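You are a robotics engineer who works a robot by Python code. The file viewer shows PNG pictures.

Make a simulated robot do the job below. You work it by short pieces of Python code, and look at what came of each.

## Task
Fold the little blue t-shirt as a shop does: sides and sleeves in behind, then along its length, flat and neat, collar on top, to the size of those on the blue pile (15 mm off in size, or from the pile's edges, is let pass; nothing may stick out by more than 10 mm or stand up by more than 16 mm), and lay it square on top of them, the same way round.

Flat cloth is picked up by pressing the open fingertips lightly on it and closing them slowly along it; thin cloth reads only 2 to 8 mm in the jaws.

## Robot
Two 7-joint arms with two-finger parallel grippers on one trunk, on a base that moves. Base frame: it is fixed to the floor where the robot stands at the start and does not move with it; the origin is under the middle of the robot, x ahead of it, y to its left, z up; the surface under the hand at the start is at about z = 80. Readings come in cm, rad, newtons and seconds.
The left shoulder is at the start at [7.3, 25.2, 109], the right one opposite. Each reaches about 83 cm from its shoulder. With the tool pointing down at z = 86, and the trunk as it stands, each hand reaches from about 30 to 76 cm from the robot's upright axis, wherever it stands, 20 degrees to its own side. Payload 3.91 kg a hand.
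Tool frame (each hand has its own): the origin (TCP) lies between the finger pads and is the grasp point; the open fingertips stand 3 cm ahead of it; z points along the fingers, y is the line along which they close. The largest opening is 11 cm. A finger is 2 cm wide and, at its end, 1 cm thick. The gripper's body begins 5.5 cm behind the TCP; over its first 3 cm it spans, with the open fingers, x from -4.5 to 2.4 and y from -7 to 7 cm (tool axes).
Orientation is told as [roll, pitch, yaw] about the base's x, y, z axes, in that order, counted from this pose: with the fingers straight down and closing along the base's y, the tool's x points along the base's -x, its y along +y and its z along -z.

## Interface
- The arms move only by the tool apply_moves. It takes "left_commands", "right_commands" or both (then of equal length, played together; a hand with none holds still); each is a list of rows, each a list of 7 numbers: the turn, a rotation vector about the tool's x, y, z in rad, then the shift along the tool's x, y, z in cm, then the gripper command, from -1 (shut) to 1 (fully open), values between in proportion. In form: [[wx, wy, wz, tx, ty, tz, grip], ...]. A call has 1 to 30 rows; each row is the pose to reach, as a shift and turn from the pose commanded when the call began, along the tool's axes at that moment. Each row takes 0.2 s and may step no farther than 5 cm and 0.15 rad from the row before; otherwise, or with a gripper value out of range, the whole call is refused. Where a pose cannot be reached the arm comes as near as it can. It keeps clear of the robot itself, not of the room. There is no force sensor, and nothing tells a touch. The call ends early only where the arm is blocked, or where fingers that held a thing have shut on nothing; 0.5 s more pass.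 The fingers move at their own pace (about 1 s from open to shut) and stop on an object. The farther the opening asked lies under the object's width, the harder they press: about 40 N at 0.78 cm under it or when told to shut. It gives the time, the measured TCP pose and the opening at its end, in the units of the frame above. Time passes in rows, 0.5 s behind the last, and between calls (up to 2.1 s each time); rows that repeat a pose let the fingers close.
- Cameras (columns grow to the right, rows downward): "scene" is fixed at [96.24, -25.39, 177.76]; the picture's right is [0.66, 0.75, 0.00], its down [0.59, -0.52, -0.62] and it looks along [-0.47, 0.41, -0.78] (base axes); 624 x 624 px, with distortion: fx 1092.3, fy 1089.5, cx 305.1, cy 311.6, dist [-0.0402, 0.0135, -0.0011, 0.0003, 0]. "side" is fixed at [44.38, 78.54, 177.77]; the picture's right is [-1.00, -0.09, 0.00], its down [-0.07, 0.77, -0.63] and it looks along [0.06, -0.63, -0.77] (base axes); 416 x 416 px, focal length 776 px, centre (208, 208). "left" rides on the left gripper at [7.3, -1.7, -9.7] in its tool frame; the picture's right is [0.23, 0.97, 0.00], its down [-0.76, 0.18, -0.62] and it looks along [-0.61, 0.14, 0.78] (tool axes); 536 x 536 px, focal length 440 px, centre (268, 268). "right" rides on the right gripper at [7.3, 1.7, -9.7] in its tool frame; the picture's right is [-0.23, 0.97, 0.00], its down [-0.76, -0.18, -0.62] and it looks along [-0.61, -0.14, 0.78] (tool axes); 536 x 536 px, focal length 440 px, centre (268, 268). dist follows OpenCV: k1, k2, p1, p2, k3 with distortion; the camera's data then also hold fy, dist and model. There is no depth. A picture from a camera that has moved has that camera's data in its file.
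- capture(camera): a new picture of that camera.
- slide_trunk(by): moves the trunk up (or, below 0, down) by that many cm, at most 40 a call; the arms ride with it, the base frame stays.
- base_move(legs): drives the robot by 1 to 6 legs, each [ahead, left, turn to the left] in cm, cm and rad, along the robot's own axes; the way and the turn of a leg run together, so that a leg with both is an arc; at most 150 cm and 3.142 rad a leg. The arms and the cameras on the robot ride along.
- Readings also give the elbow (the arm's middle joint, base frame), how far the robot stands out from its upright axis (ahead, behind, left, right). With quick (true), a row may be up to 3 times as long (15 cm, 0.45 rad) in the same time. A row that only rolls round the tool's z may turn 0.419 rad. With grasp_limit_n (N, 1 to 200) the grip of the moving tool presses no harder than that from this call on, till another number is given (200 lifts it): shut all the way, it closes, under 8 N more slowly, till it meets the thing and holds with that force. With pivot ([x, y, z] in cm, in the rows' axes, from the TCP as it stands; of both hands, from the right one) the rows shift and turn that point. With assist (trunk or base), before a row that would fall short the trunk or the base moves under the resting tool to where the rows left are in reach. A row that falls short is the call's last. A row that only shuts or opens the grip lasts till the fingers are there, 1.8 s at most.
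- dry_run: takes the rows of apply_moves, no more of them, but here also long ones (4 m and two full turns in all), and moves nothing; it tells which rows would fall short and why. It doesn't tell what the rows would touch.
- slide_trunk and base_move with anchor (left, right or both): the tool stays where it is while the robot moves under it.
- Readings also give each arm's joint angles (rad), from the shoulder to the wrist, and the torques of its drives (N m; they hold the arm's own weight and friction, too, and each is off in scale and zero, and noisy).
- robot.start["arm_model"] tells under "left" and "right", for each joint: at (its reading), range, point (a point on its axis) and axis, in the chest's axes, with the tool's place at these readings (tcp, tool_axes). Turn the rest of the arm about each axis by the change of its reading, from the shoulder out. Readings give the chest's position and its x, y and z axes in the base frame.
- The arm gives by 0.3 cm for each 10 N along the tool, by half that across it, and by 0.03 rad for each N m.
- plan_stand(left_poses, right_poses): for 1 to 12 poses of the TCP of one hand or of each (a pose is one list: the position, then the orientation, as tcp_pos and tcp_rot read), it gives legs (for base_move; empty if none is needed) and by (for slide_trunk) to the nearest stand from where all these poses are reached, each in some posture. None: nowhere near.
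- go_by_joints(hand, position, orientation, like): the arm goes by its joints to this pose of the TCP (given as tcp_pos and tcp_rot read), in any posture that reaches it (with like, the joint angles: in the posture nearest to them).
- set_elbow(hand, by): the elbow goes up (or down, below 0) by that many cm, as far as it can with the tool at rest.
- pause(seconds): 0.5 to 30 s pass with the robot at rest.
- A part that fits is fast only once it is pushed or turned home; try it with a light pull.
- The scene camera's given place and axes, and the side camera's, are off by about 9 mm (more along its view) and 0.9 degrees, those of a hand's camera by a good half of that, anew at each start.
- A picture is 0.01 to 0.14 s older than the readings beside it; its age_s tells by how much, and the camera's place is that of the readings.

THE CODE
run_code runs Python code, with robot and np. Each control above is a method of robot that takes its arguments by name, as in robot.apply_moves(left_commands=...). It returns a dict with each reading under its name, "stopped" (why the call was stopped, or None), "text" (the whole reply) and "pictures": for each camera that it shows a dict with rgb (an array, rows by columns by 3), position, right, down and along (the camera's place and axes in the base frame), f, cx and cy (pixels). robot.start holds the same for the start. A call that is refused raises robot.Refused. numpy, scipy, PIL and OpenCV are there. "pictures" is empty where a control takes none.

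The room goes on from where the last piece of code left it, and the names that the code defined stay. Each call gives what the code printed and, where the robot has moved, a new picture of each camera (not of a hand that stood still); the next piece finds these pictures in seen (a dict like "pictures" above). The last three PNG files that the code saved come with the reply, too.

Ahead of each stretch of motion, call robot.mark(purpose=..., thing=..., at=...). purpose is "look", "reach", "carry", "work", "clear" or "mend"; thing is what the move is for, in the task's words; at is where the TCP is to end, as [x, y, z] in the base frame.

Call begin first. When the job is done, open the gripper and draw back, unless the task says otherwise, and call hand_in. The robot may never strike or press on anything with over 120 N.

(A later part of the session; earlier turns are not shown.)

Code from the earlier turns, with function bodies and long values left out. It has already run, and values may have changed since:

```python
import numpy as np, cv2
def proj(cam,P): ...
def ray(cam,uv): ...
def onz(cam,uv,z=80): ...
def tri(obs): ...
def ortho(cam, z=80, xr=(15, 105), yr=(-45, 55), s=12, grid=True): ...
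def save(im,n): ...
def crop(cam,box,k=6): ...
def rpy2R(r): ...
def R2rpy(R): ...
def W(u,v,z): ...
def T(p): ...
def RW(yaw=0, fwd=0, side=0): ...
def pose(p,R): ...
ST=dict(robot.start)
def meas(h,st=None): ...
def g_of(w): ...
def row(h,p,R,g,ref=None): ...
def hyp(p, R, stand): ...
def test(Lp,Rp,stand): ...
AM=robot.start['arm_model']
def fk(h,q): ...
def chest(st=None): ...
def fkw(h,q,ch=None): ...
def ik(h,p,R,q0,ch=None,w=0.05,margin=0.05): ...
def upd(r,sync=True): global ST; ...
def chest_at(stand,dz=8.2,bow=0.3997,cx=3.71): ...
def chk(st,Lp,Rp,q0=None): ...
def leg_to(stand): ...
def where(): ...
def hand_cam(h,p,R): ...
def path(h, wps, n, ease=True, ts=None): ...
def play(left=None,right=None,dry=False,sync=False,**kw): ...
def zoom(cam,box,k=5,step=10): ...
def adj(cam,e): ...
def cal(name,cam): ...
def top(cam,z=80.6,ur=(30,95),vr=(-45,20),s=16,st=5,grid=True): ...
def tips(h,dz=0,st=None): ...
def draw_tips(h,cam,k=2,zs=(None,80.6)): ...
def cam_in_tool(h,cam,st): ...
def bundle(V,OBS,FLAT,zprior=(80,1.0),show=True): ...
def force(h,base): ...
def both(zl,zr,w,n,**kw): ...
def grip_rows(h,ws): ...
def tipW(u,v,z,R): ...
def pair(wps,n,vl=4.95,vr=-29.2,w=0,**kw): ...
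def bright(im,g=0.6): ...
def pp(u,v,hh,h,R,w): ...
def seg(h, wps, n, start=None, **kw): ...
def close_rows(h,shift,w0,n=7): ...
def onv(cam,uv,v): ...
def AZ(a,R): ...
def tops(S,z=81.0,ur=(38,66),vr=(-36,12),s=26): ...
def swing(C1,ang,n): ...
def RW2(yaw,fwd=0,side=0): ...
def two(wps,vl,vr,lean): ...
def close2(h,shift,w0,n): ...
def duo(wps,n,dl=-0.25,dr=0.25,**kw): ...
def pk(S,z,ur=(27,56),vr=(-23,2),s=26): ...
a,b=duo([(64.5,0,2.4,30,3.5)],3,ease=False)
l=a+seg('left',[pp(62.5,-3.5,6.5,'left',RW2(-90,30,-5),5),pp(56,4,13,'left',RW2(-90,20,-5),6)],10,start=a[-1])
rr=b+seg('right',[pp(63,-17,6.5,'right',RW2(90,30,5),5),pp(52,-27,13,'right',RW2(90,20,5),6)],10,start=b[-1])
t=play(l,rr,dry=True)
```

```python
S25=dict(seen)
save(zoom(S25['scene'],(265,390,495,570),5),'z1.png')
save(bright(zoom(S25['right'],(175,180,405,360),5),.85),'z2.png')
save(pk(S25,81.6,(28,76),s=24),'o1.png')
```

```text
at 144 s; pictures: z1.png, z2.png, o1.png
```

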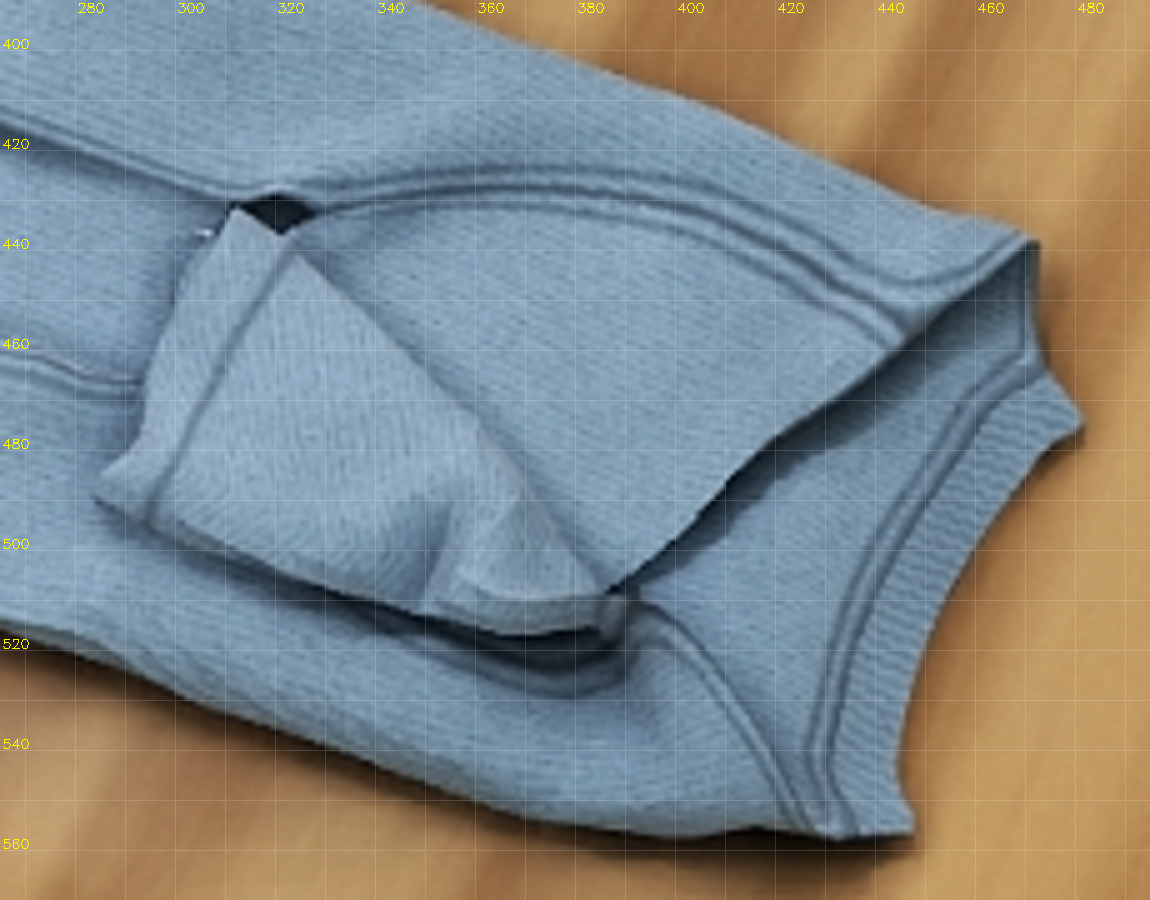

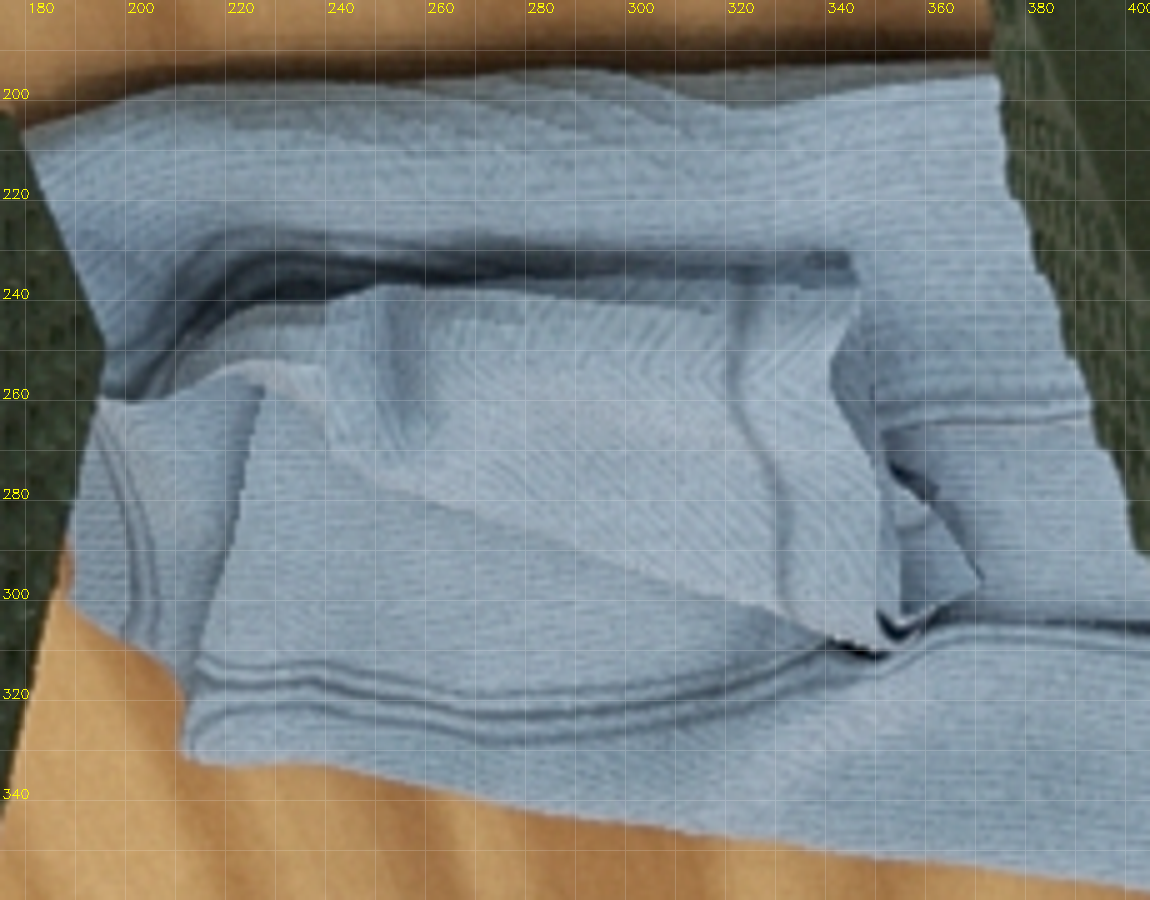

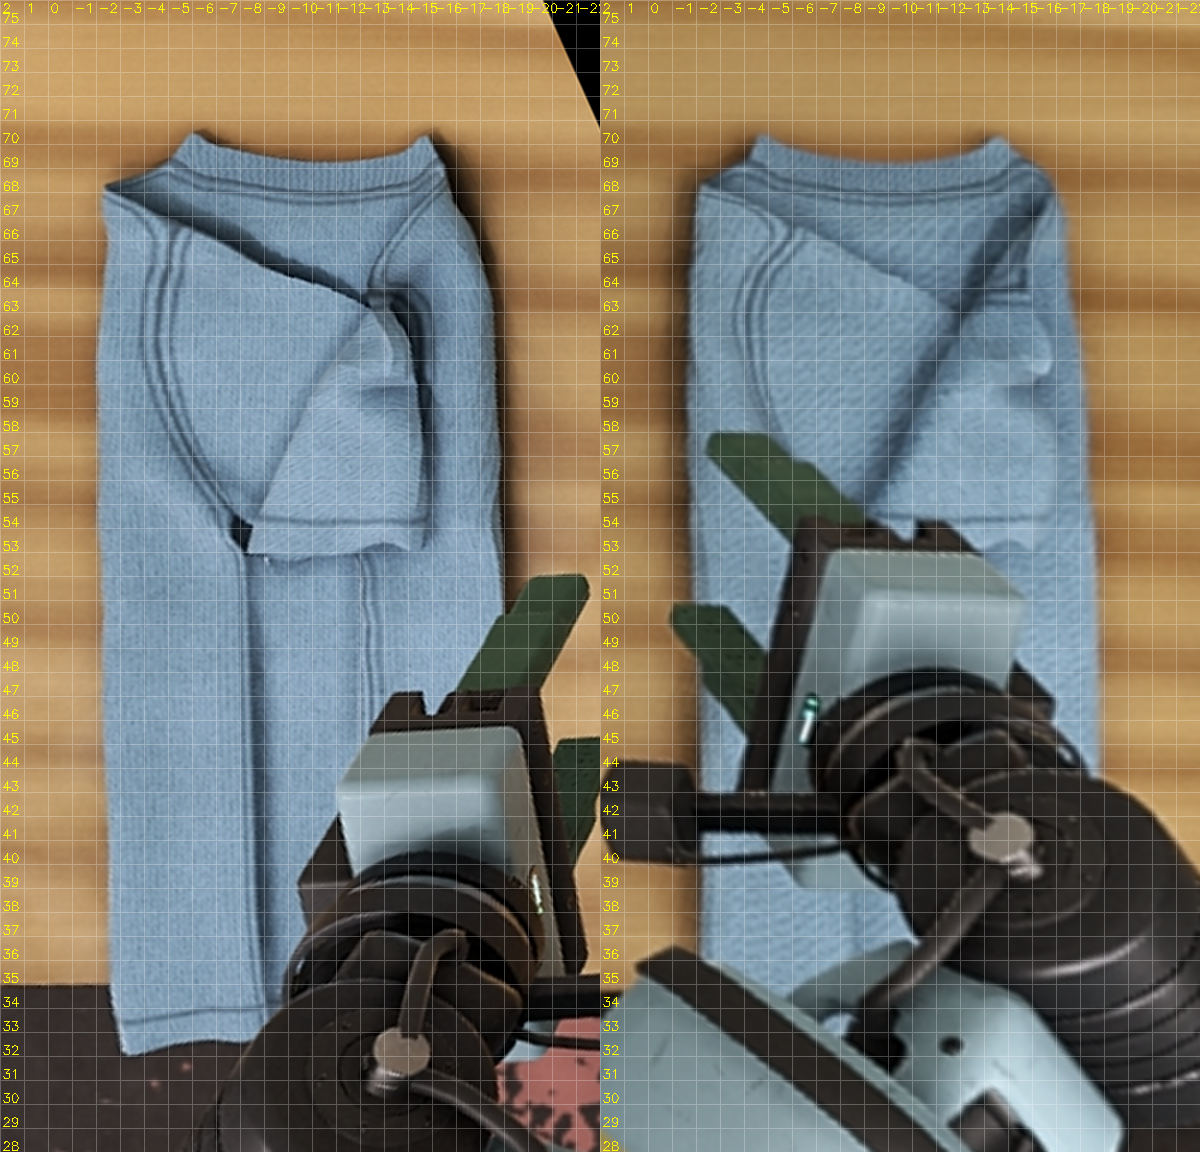

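```python
cs,cd,cl,cr=[cal(k,S25[k]) for k in('scene','side','left','right')]
for nm,a,b in [('A',(284,489),(347,236)),('stitch',(295,495),(324,238)),('kink',(352,513),(258,238)),('kink2',(356,505),(253,250)),('B',(312,431),(351,310)),('root',(386,509),(227,256)),('seam',(388,524),(222,232)),('flap seam',(290,466),(356,265))]:
    P,e=tri([(cs,a),(cr,b)]); print(nm,T(P).round(1),np.round(e,2))
```

```text
A [ 53.4 -15.9  82.2] [0.09 0.09]
stitch [ 54.7 -16.4  82.9] [0.01 0.01]
kink [ 60.3 -15.2  81.8] [0.11 0.11]
kink2 [ 60.5 -14.8  82.7] [0.07 0.07]
B [53.5 -9.3 83.2] [0.2 0.2]
root [ 63.2 -13.7  82.3] [0.16 0.16]
seam [ 63.9 -14.6  80.9] [0.07 0.07]
flap seam [ 52.9 -13.5  82.5] [0.13 0.13]
at 144 s; pictures: none, as the robot has not moved
```

```python
S26={k:robot.capture(camera=k)['pictures'][k] for k in ['scene','side','left','right']}
import inspect
print(where())
from PIL import Image
save(S26['scene']['rgb'],'a.png'); save(S26['left']['rgb'],'b.png'); save(S26['right']['rgb'],'c.png')
```

```text
stand [-10.9 -10.2] -0.3
left [54.93  4.25 95.71] cmd [54.98  4.26 95.67] z-axis [ 0.34 -0.09 -0.94] w 6.05 q [1.845, 0.447, -1.484, 1.283, 1.25, -1.272, -0.723] tq [27.57, 0.14, 6.01, 1.62, -0.09, 0.24, -0.03]
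right [ 50.96 -27.27  96.28] cmd [ 50.98 -27.26  96.31] z-axis [ 0.34  0.09 -0.94] w 5.98 q [1.808, 0.588, -1.429, 1.518, 1.206, -1.333, -0.649] tq [19.59, -0.56, 6.17, 3.04, -0.03, -0.32, -0.09]
None
at 144 s; pictures: a.png, b.png, c.png
```

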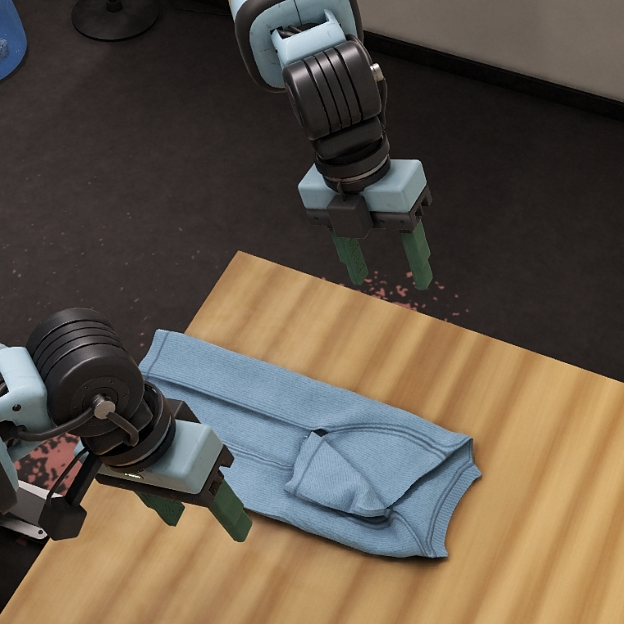

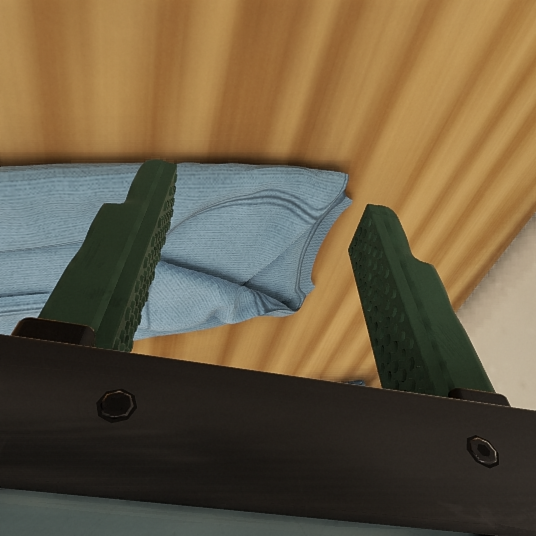

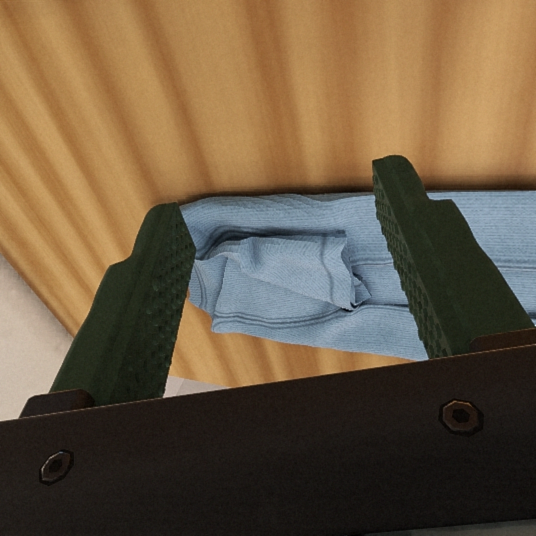

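```python
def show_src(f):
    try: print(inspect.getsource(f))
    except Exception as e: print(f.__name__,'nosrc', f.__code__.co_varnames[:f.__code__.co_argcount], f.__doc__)
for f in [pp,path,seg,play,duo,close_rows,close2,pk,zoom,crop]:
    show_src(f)
im=pk(S26,82.0,(45,75),(-23,2),24)
save(im,'a.png')
save(crop(S26['scene'],(260,400,490,580),4),'b.png')
save(crop(S26['right'],(170,180,400,360),4),'c.png')
```

```text
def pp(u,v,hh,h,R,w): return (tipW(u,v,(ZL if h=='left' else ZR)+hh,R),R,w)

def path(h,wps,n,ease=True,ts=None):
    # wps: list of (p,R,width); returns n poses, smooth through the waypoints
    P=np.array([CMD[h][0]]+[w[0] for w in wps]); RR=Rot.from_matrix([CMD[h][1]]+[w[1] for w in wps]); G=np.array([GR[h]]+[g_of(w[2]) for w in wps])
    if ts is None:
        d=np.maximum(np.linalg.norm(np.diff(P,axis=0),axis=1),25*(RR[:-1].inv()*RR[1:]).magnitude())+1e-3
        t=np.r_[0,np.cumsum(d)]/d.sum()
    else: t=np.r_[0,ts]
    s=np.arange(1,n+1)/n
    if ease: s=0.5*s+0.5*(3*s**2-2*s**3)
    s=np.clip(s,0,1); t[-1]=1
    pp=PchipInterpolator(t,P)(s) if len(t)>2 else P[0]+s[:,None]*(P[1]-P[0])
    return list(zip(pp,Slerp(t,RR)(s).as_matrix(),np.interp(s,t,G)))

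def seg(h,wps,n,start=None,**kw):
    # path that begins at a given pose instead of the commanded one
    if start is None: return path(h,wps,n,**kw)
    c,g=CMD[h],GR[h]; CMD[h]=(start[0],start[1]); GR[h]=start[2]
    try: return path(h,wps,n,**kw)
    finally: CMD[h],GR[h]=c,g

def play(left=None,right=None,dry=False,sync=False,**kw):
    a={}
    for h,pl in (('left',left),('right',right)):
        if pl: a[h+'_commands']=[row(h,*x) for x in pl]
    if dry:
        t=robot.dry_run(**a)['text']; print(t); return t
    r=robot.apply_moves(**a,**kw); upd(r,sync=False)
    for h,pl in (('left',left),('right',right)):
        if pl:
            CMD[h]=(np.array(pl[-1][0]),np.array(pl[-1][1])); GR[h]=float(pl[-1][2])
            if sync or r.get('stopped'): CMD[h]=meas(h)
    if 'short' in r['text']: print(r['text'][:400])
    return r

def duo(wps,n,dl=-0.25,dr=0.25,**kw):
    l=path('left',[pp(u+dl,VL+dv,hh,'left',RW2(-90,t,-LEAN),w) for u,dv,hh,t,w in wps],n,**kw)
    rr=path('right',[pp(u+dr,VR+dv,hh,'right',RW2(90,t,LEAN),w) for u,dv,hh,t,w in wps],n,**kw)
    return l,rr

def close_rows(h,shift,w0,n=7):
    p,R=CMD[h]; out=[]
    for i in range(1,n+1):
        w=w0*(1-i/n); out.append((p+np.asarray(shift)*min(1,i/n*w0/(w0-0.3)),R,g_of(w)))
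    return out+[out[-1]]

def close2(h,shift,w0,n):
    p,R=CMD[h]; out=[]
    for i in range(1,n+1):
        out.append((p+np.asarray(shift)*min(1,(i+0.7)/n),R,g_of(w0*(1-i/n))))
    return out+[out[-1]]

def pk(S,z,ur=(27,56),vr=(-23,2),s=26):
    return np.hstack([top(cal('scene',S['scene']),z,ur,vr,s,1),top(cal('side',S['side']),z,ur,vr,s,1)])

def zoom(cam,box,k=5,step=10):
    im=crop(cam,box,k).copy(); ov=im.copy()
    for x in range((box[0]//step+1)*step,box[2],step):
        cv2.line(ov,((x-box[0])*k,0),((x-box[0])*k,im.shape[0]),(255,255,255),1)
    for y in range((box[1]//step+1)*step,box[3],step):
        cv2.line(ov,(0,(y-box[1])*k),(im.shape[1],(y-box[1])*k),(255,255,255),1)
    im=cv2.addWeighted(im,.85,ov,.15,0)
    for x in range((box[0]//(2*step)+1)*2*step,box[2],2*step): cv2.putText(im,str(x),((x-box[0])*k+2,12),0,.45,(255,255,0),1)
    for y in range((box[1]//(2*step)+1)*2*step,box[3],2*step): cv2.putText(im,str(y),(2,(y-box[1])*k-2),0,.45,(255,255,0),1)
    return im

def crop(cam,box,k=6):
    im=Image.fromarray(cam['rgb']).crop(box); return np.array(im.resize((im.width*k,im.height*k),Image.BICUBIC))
at 144 s; pictures: a.png, b.png, c.png
```

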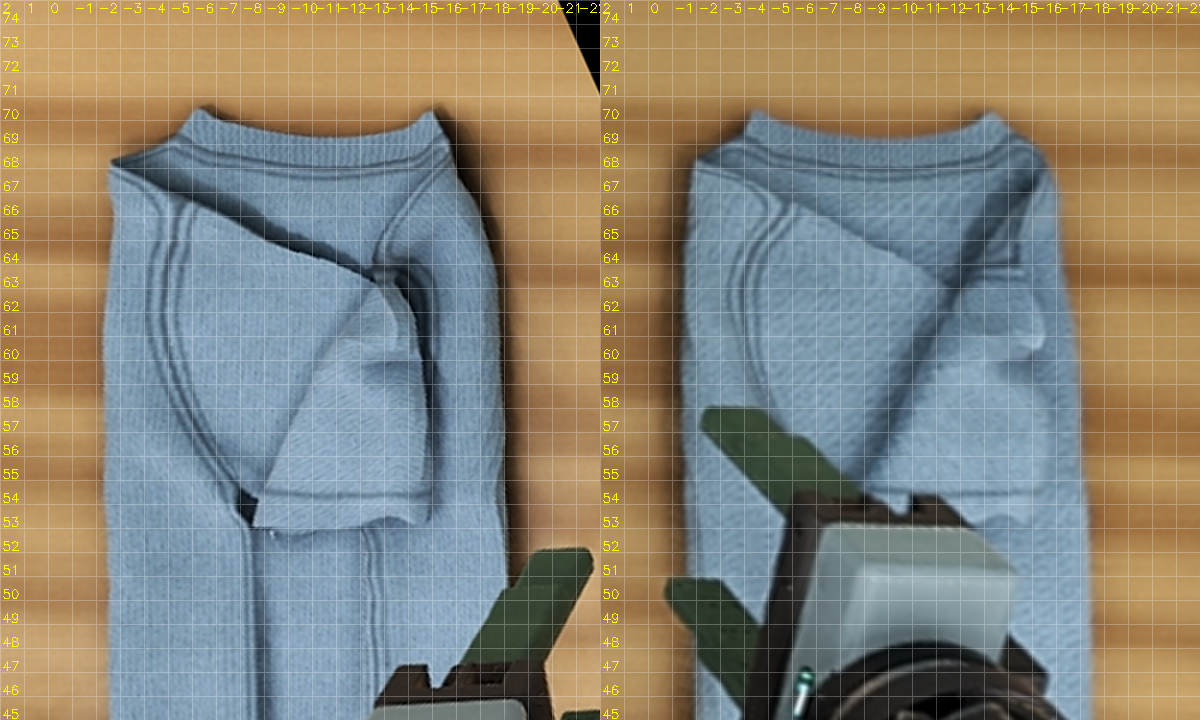

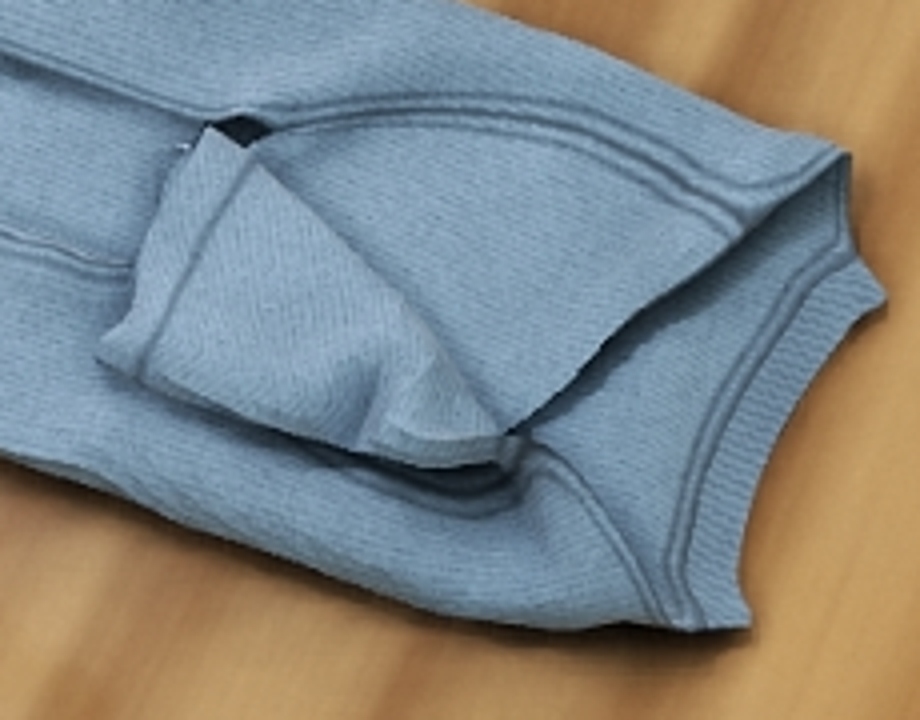

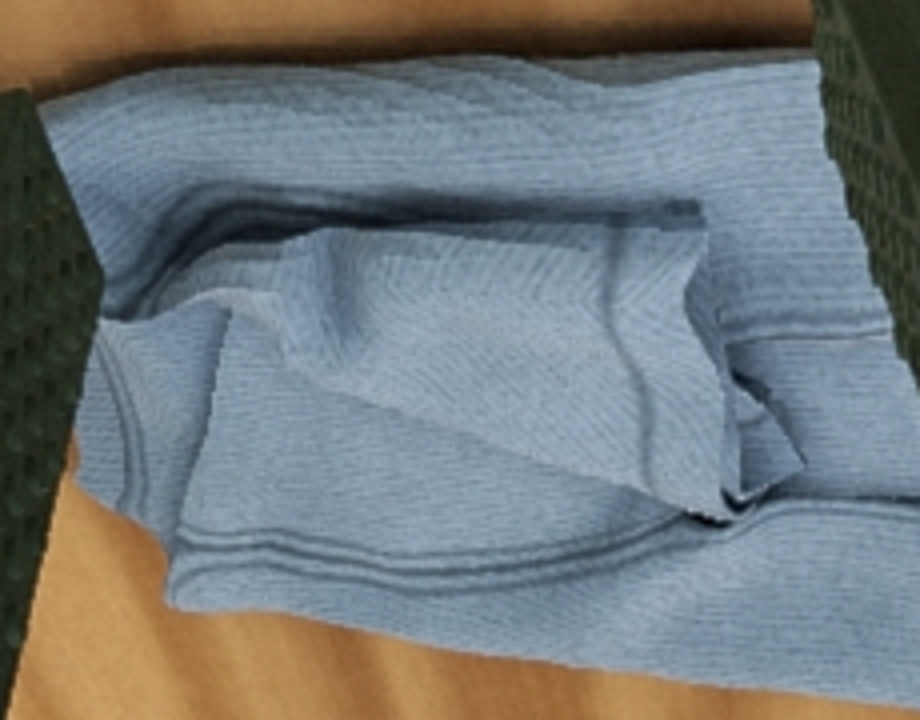

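```python
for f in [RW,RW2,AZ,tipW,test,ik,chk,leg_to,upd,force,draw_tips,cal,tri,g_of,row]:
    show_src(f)
save(zoom(S26['right'],(290,205,390,330),8),'a.png')
save(zoom(S26['scene'],(270,415,400,530),7),'b.png')
save(S26['side']['rgb'],'c.png')
```

```text
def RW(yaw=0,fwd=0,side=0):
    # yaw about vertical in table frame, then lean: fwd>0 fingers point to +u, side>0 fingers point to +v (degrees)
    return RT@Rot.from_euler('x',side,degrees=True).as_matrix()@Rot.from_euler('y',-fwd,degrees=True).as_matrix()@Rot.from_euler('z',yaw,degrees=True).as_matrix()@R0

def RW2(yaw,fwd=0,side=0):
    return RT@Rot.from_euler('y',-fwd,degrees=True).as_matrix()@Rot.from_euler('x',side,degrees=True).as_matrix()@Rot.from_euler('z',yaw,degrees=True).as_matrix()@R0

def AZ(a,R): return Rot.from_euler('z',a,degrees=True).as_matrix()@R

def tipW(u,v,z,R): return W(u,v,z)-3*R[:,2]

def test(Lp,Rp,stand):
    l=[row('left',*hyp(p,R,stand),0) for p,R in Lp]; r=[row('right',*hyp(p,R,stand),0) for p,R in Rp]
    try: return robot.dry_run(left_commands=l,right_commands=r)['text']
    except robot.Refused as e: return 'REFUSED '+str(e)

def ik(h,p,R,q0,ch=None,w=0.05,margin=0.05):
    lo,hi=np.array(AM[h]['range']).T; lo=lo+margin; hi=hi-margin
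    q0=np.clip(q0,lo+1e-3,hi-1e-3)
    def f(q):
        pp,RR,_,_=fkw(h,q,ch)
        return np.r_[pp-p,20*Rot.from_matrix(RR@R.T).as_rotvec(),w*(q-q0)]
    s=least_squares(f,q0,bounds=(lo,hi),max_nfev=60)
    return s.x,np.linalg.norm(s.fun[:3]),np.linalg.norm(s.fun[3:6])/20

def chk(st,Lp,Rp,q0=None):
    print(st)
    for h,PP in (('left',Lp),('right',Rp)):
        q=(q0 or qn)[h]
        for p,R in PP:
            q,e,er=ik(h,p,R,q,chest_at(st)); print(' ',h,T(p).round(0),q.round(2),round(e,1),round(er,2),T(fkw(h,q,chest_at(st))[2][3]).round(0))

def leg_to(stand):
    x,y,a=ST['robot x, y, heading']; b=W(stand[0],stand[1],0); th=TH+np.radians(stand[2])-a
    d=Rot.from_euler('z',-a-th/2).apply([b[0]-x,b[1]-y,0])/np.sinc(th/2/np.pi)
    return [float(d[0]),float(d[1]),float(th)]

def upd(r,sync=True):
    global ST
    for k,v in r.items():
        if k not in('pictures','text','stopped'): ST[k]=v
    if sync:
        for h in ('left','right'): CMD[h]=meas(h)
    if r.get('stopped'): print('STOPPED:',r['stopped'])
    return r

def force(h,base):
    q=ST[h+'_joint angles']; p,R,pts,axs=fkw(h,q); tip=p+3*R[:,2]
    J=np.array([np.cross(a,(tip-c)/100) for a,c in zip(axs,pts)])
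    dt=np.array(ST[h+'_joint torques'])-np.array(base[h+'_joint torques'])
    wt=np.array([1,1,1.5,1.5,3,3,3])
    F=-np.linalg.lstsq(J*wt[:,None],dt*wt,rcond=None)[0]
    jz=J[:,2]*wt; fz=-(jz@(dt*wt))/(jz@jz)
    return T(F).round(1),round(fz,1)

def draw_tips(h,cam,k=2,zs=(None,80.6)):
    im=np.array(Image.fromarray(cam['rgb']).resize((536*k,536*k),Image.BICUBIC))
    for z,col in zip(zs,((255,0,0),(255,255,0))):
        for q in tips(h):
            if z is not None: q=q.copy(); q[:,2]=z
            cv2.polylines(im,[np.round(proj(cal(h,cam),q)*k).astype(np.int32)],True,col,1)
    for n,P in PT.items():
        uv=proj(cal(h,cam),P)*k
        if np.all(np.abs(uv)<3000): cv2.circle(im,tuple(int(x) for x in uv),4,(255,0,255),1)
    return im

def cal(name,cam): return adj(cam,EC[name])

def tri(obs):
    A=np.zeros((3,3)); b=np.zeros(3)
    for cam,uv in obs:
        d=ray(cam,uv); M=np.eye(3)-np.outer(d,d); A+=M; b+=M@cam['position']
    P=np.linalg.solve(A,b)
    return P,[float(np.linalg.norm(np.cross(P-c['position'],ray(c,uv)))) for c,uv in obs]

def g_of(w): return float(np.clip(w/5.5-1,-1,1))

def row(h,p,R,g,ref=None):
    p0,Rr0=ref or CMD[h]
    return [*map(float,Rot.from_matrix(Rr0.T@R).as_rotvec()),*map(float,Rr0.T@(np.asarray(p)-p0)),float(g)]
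at 144 s; pictures: a.png, b.png, c.png
```

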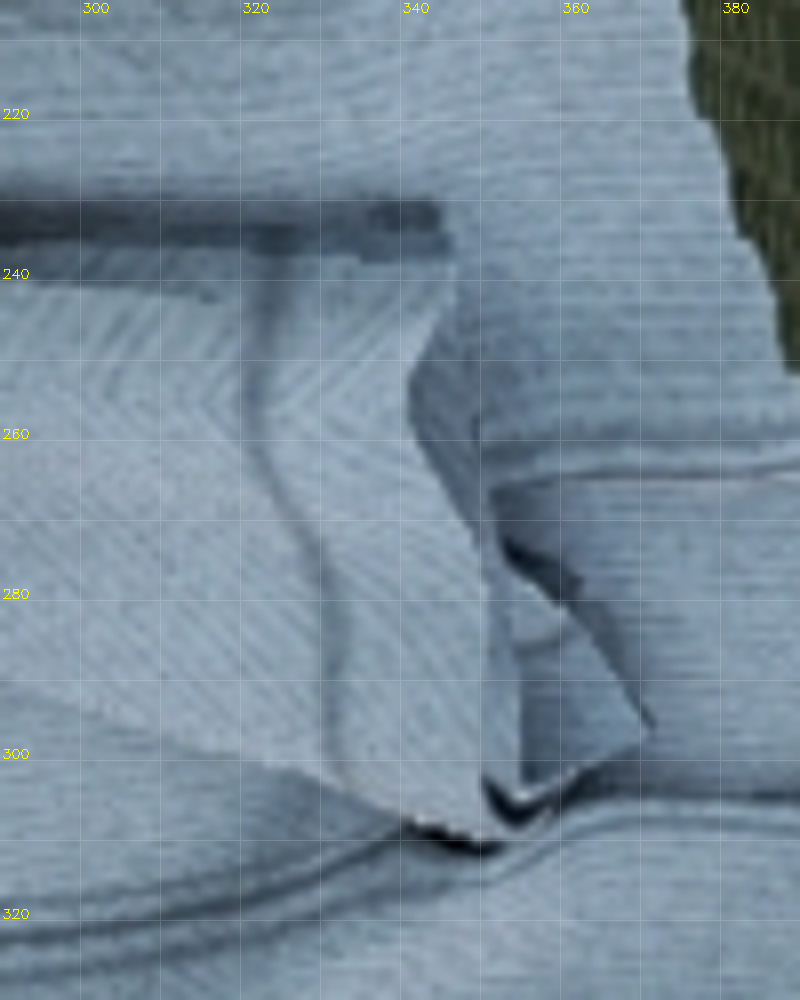

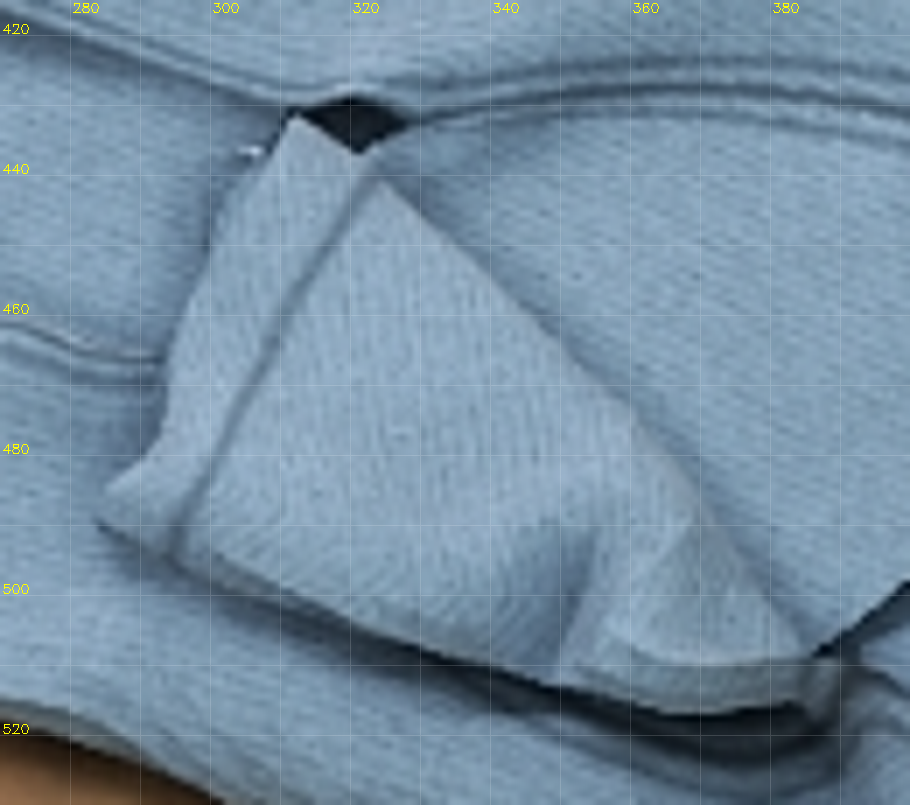

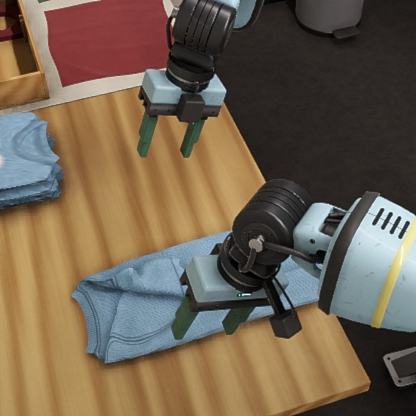

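```python
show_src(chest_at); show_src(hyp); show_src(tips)
print(AM['right']['range'])
def RS(a,side,fw=0): return AZ(a,RW(0,fw,side))
for a in (-25,):
  for st in [(6,-10.2,0),(10,-10.2,0)]:
    PP=[(tipW(54.5,-16.5,82,RS(a,30)),RS(a,30)),(tipW(60,-16,93,RS(a,5)),RS(a,5)),(tipW(62,-6,82.5,RS(a,-35)),RS(a,-35))]
    q0={h:np.array(ST[h+'_joint angles']) for h in ('left','right')}
    chk(st,PP,PP,q0)
    print(test([(p+W(0,30,0),R) for p,R in PP],PP,st))
    print(test(PP,[(p+W(0,-30,0),R) for p,R in PP],st))
```

```text
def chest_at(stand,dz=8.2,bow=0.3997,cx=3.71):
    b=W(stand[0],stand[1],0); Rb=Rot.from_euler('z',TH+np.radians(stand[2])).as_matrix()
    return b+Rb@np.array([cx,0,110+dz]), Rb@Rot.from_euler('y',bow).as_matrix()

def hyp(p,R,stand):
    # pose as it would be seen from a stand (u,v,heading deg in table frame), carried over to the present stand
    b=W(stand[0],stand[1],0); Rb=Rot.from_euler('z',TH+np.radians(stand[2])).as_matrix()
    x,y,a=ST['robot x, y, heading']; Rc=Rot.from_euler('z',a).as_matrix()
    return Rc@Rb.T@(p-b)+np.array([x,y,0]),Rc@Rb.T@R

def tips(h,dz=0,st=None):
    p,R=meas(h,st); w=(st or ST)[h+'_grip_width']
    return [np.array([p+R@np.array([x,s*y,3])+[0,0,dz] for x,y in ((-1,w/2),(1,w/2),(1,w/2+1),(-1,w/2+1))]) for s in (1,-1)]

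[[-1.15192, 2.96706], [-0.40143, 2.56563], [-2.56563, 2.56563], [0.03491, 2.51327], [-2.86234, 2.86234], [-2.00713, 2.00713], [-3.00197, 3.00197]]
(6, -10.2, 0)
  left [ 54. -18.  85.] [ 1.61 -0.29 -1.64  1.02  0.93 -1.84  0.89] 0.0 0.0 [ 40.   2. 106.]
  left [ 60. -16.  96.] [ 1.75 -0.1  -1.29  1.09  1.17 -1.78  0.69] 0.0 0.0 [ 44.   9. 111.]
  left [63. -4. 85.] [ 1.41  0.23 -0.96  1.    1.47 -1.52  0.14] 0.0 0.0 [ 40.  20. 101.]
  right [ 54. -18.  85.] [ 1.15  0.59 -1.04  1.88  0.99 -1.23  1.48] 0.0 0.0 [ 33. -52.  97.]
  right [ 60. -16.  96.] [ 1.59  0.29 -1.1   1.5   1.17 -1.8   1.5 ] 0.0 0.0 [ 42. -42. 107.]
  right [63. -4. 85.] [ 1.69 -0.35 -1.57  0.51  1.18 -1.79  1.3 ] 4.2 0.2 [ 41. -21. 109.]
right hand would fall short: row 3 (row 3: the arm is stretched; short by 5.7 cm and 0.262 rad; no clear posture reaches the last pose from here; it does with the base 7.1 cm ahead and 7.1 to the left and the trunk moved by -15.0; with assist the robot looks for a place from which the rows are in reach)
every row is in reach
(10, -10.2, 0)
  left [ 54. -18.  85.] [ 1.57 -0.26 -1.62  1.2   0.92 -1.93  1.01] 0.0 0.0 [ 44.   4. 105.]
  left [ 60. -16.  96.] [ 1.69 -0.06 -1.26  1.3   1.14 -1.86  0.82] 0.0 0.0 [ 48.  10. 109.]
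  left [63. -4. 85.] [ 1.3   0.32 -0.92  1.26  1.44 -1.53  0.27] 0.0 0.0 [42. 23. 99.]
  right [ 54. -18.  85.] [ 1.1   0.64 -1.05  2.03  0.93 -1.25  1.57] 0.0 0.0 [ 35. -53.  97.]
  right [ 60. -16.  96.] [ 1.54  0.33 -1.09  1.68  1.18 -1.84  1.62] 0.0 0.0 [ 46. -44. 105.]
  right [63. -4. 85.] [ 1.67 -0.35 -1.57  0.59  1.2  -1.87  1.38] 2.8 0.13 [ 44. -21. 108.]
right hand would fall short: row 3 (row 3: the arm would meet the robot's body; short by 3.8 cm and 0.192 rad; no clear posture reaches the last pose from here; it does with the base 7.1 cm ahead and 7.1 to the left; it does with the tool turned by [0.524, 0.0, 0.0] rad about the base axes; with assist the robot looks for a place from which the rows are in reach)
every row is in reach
at 144 s; pictures: scene, side
```

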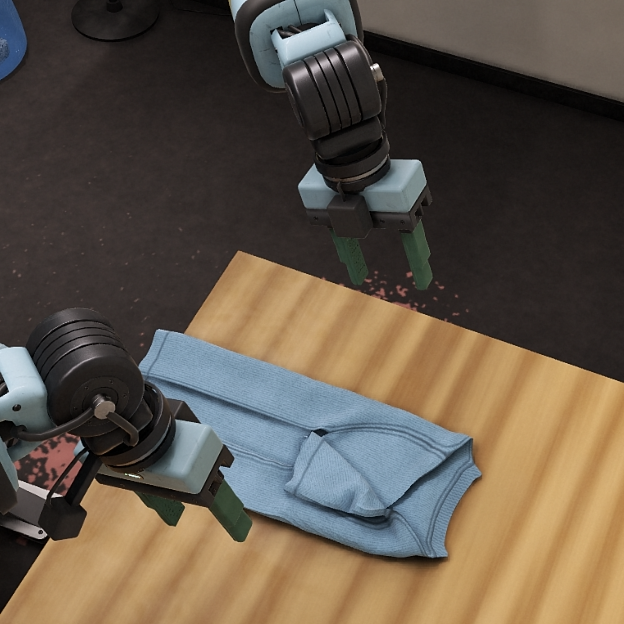

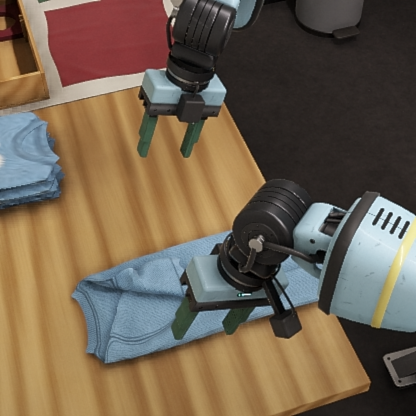

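```python
def fpose(u,v,z,R,w,sgn=-1):
    # TCP pose for which the inner tip edge of one finger (sgn along tool y) is at (u,v,z)
    return (W(u,v,z)-3*R[:,2]-sgn*w/2*R[:,1],R,w)
Ra=RS(-25,30)
print(T(Ra[:,1]),T(Ra[:,2]))
tgt=fpose(53.6,-18.2,84.0,Ra,4.5)
robot.mark(purpose='mend',thing='doubled-back sleeve of the blue t-shirt',at=[float(x) for x in tgt[0]])
r=upd(robot.base_move(legs=[leg_to((6,-10.2,0))]))
where()
l=path('left',[fpose(57,-13,90.5,RS(-45,18),5),tgt],14)
rr=path('right',[(W(50,-41,97),RW2(90,5,5),3.0)],14,ts=[1])
play(l,rr,dry=True)
```

```text
[0.36599815 0.78488557 0.5       ] [ 0.21130913  0.45315389 -0.8660254 ]
stand [  6.1 -10.1] 0.4
left [71.77  4.53 95.72] cmd [71.77  4.53 95.72] z-axis [ 0.34 -0.08 -0.94] w 6.05 q [1.845, 0.447, -1.484, 1.283, 1.25, -1.274, -0.724] tq [28.09, 0.71, 5.59, 1.81, -0.15, 0.39, 0.08]
right [ 67.92 -26.98  96.36] cmd [ 67.92 -26.98  96.36] z-axis [ 0.34  0.09 -0.94] w 5.98 q [1.808, 0.586, -1.429, 1.517, 1.206, -1.333, -0.649] tq [18.57, 0.51, 5.68, 2.97, -0.09, -0.18, -0.11]
every row is in reach
at 146 s; pictures: scene, right, left, side
```

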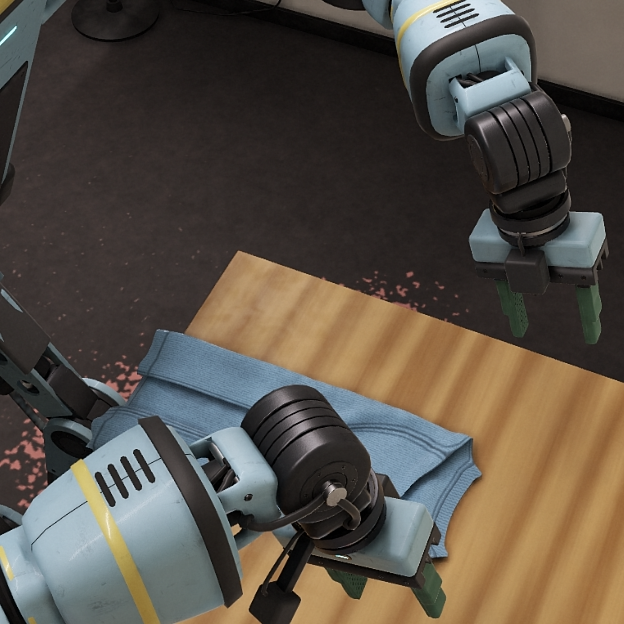

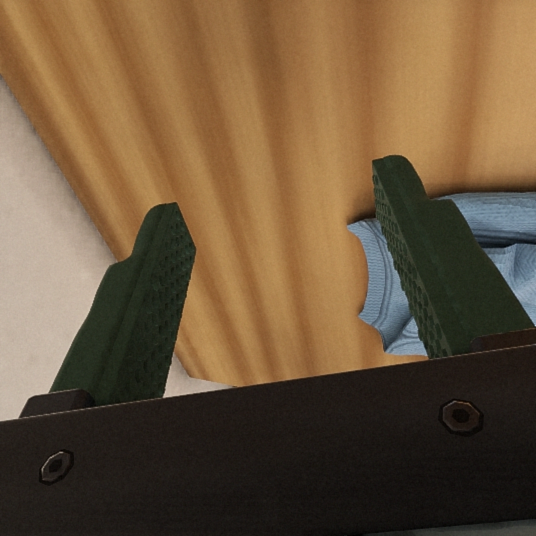

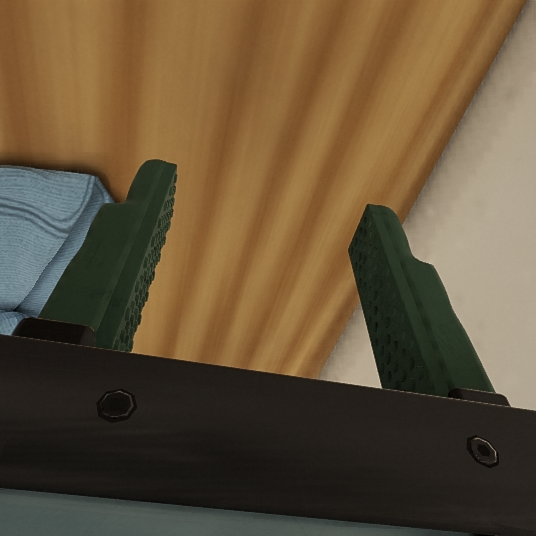

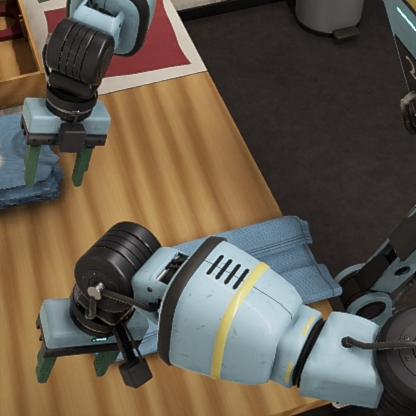

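```python
r=play(l,rr); where()
```

```text
stand [  6.1 -10.1] 0.4
left [ 53.85 -17.86  87.69] cmd [ 53.79 -17.79  87.72] z-axis [ 0.21  0.45 -0.86] w 4.69 q [1.703, -0.286, -1.667, 1.073, 1.04, -1.859, 0.927] tq [22.66, -2.15, 4.44, 2.55, -0.22, -0.69, 0.02]
right [ 50.07 -40.94  96.96] cmd [ 50. -41.  97.] z-axis [ 0.09  0.09 -0.99] w 2.97 q [1.759, 1.169, -1.374, 2.08, 1.485, -1.489, -0.668] tq [11.87, 2.31, 5.71, 2.88, 0.1, -0.32, -0.15]
at 149 s; pictures: scene, right, left, side
```

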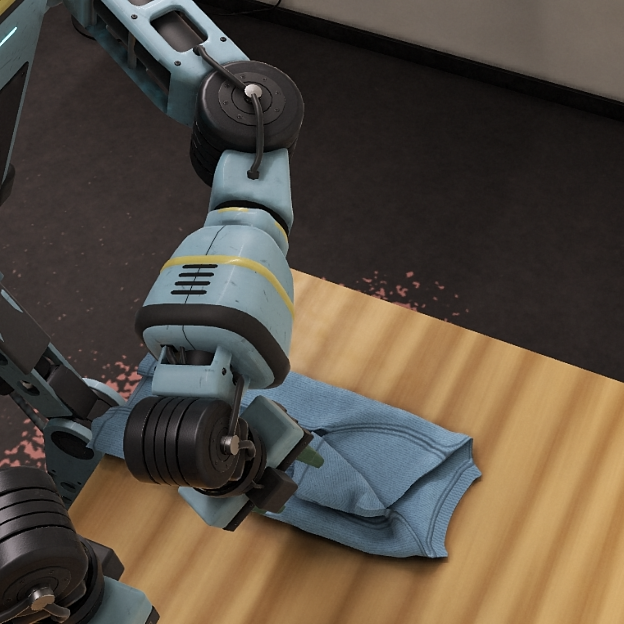

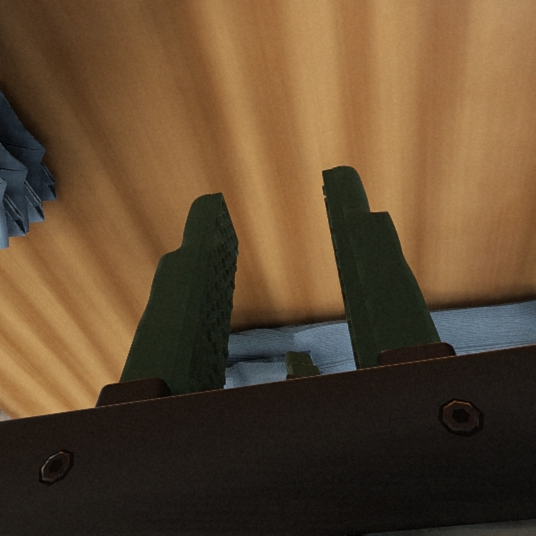

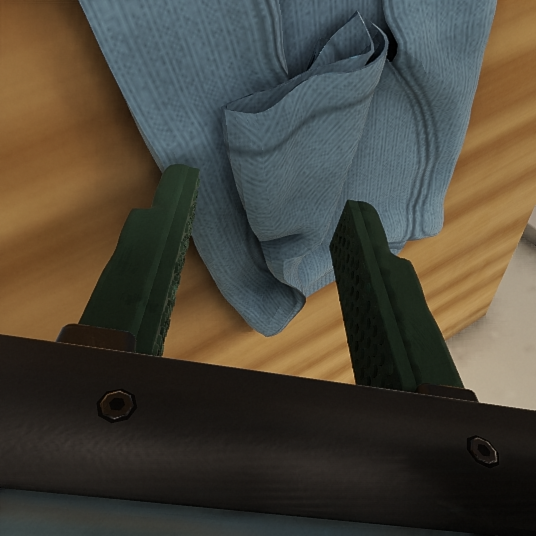

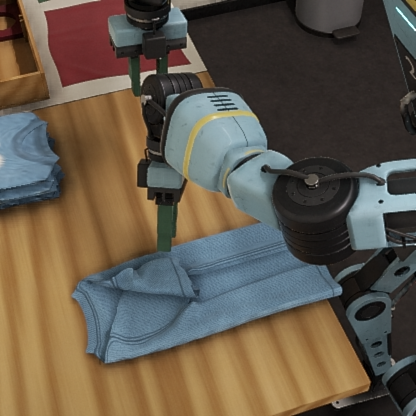

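```python
S27=dict(seen); B=dict(ST)
save(bright(zoom(S27['left'],(150,0,410,220),4)),'a.png')
save(draw_tips('left',S27['left'],zs=(None,81.3)),'b.png')
save(zoom(S27['side'],(110,220,230,330),8),'c.png')
```

```text
at 149 s; pictures: a.png, b.png, c.png
```

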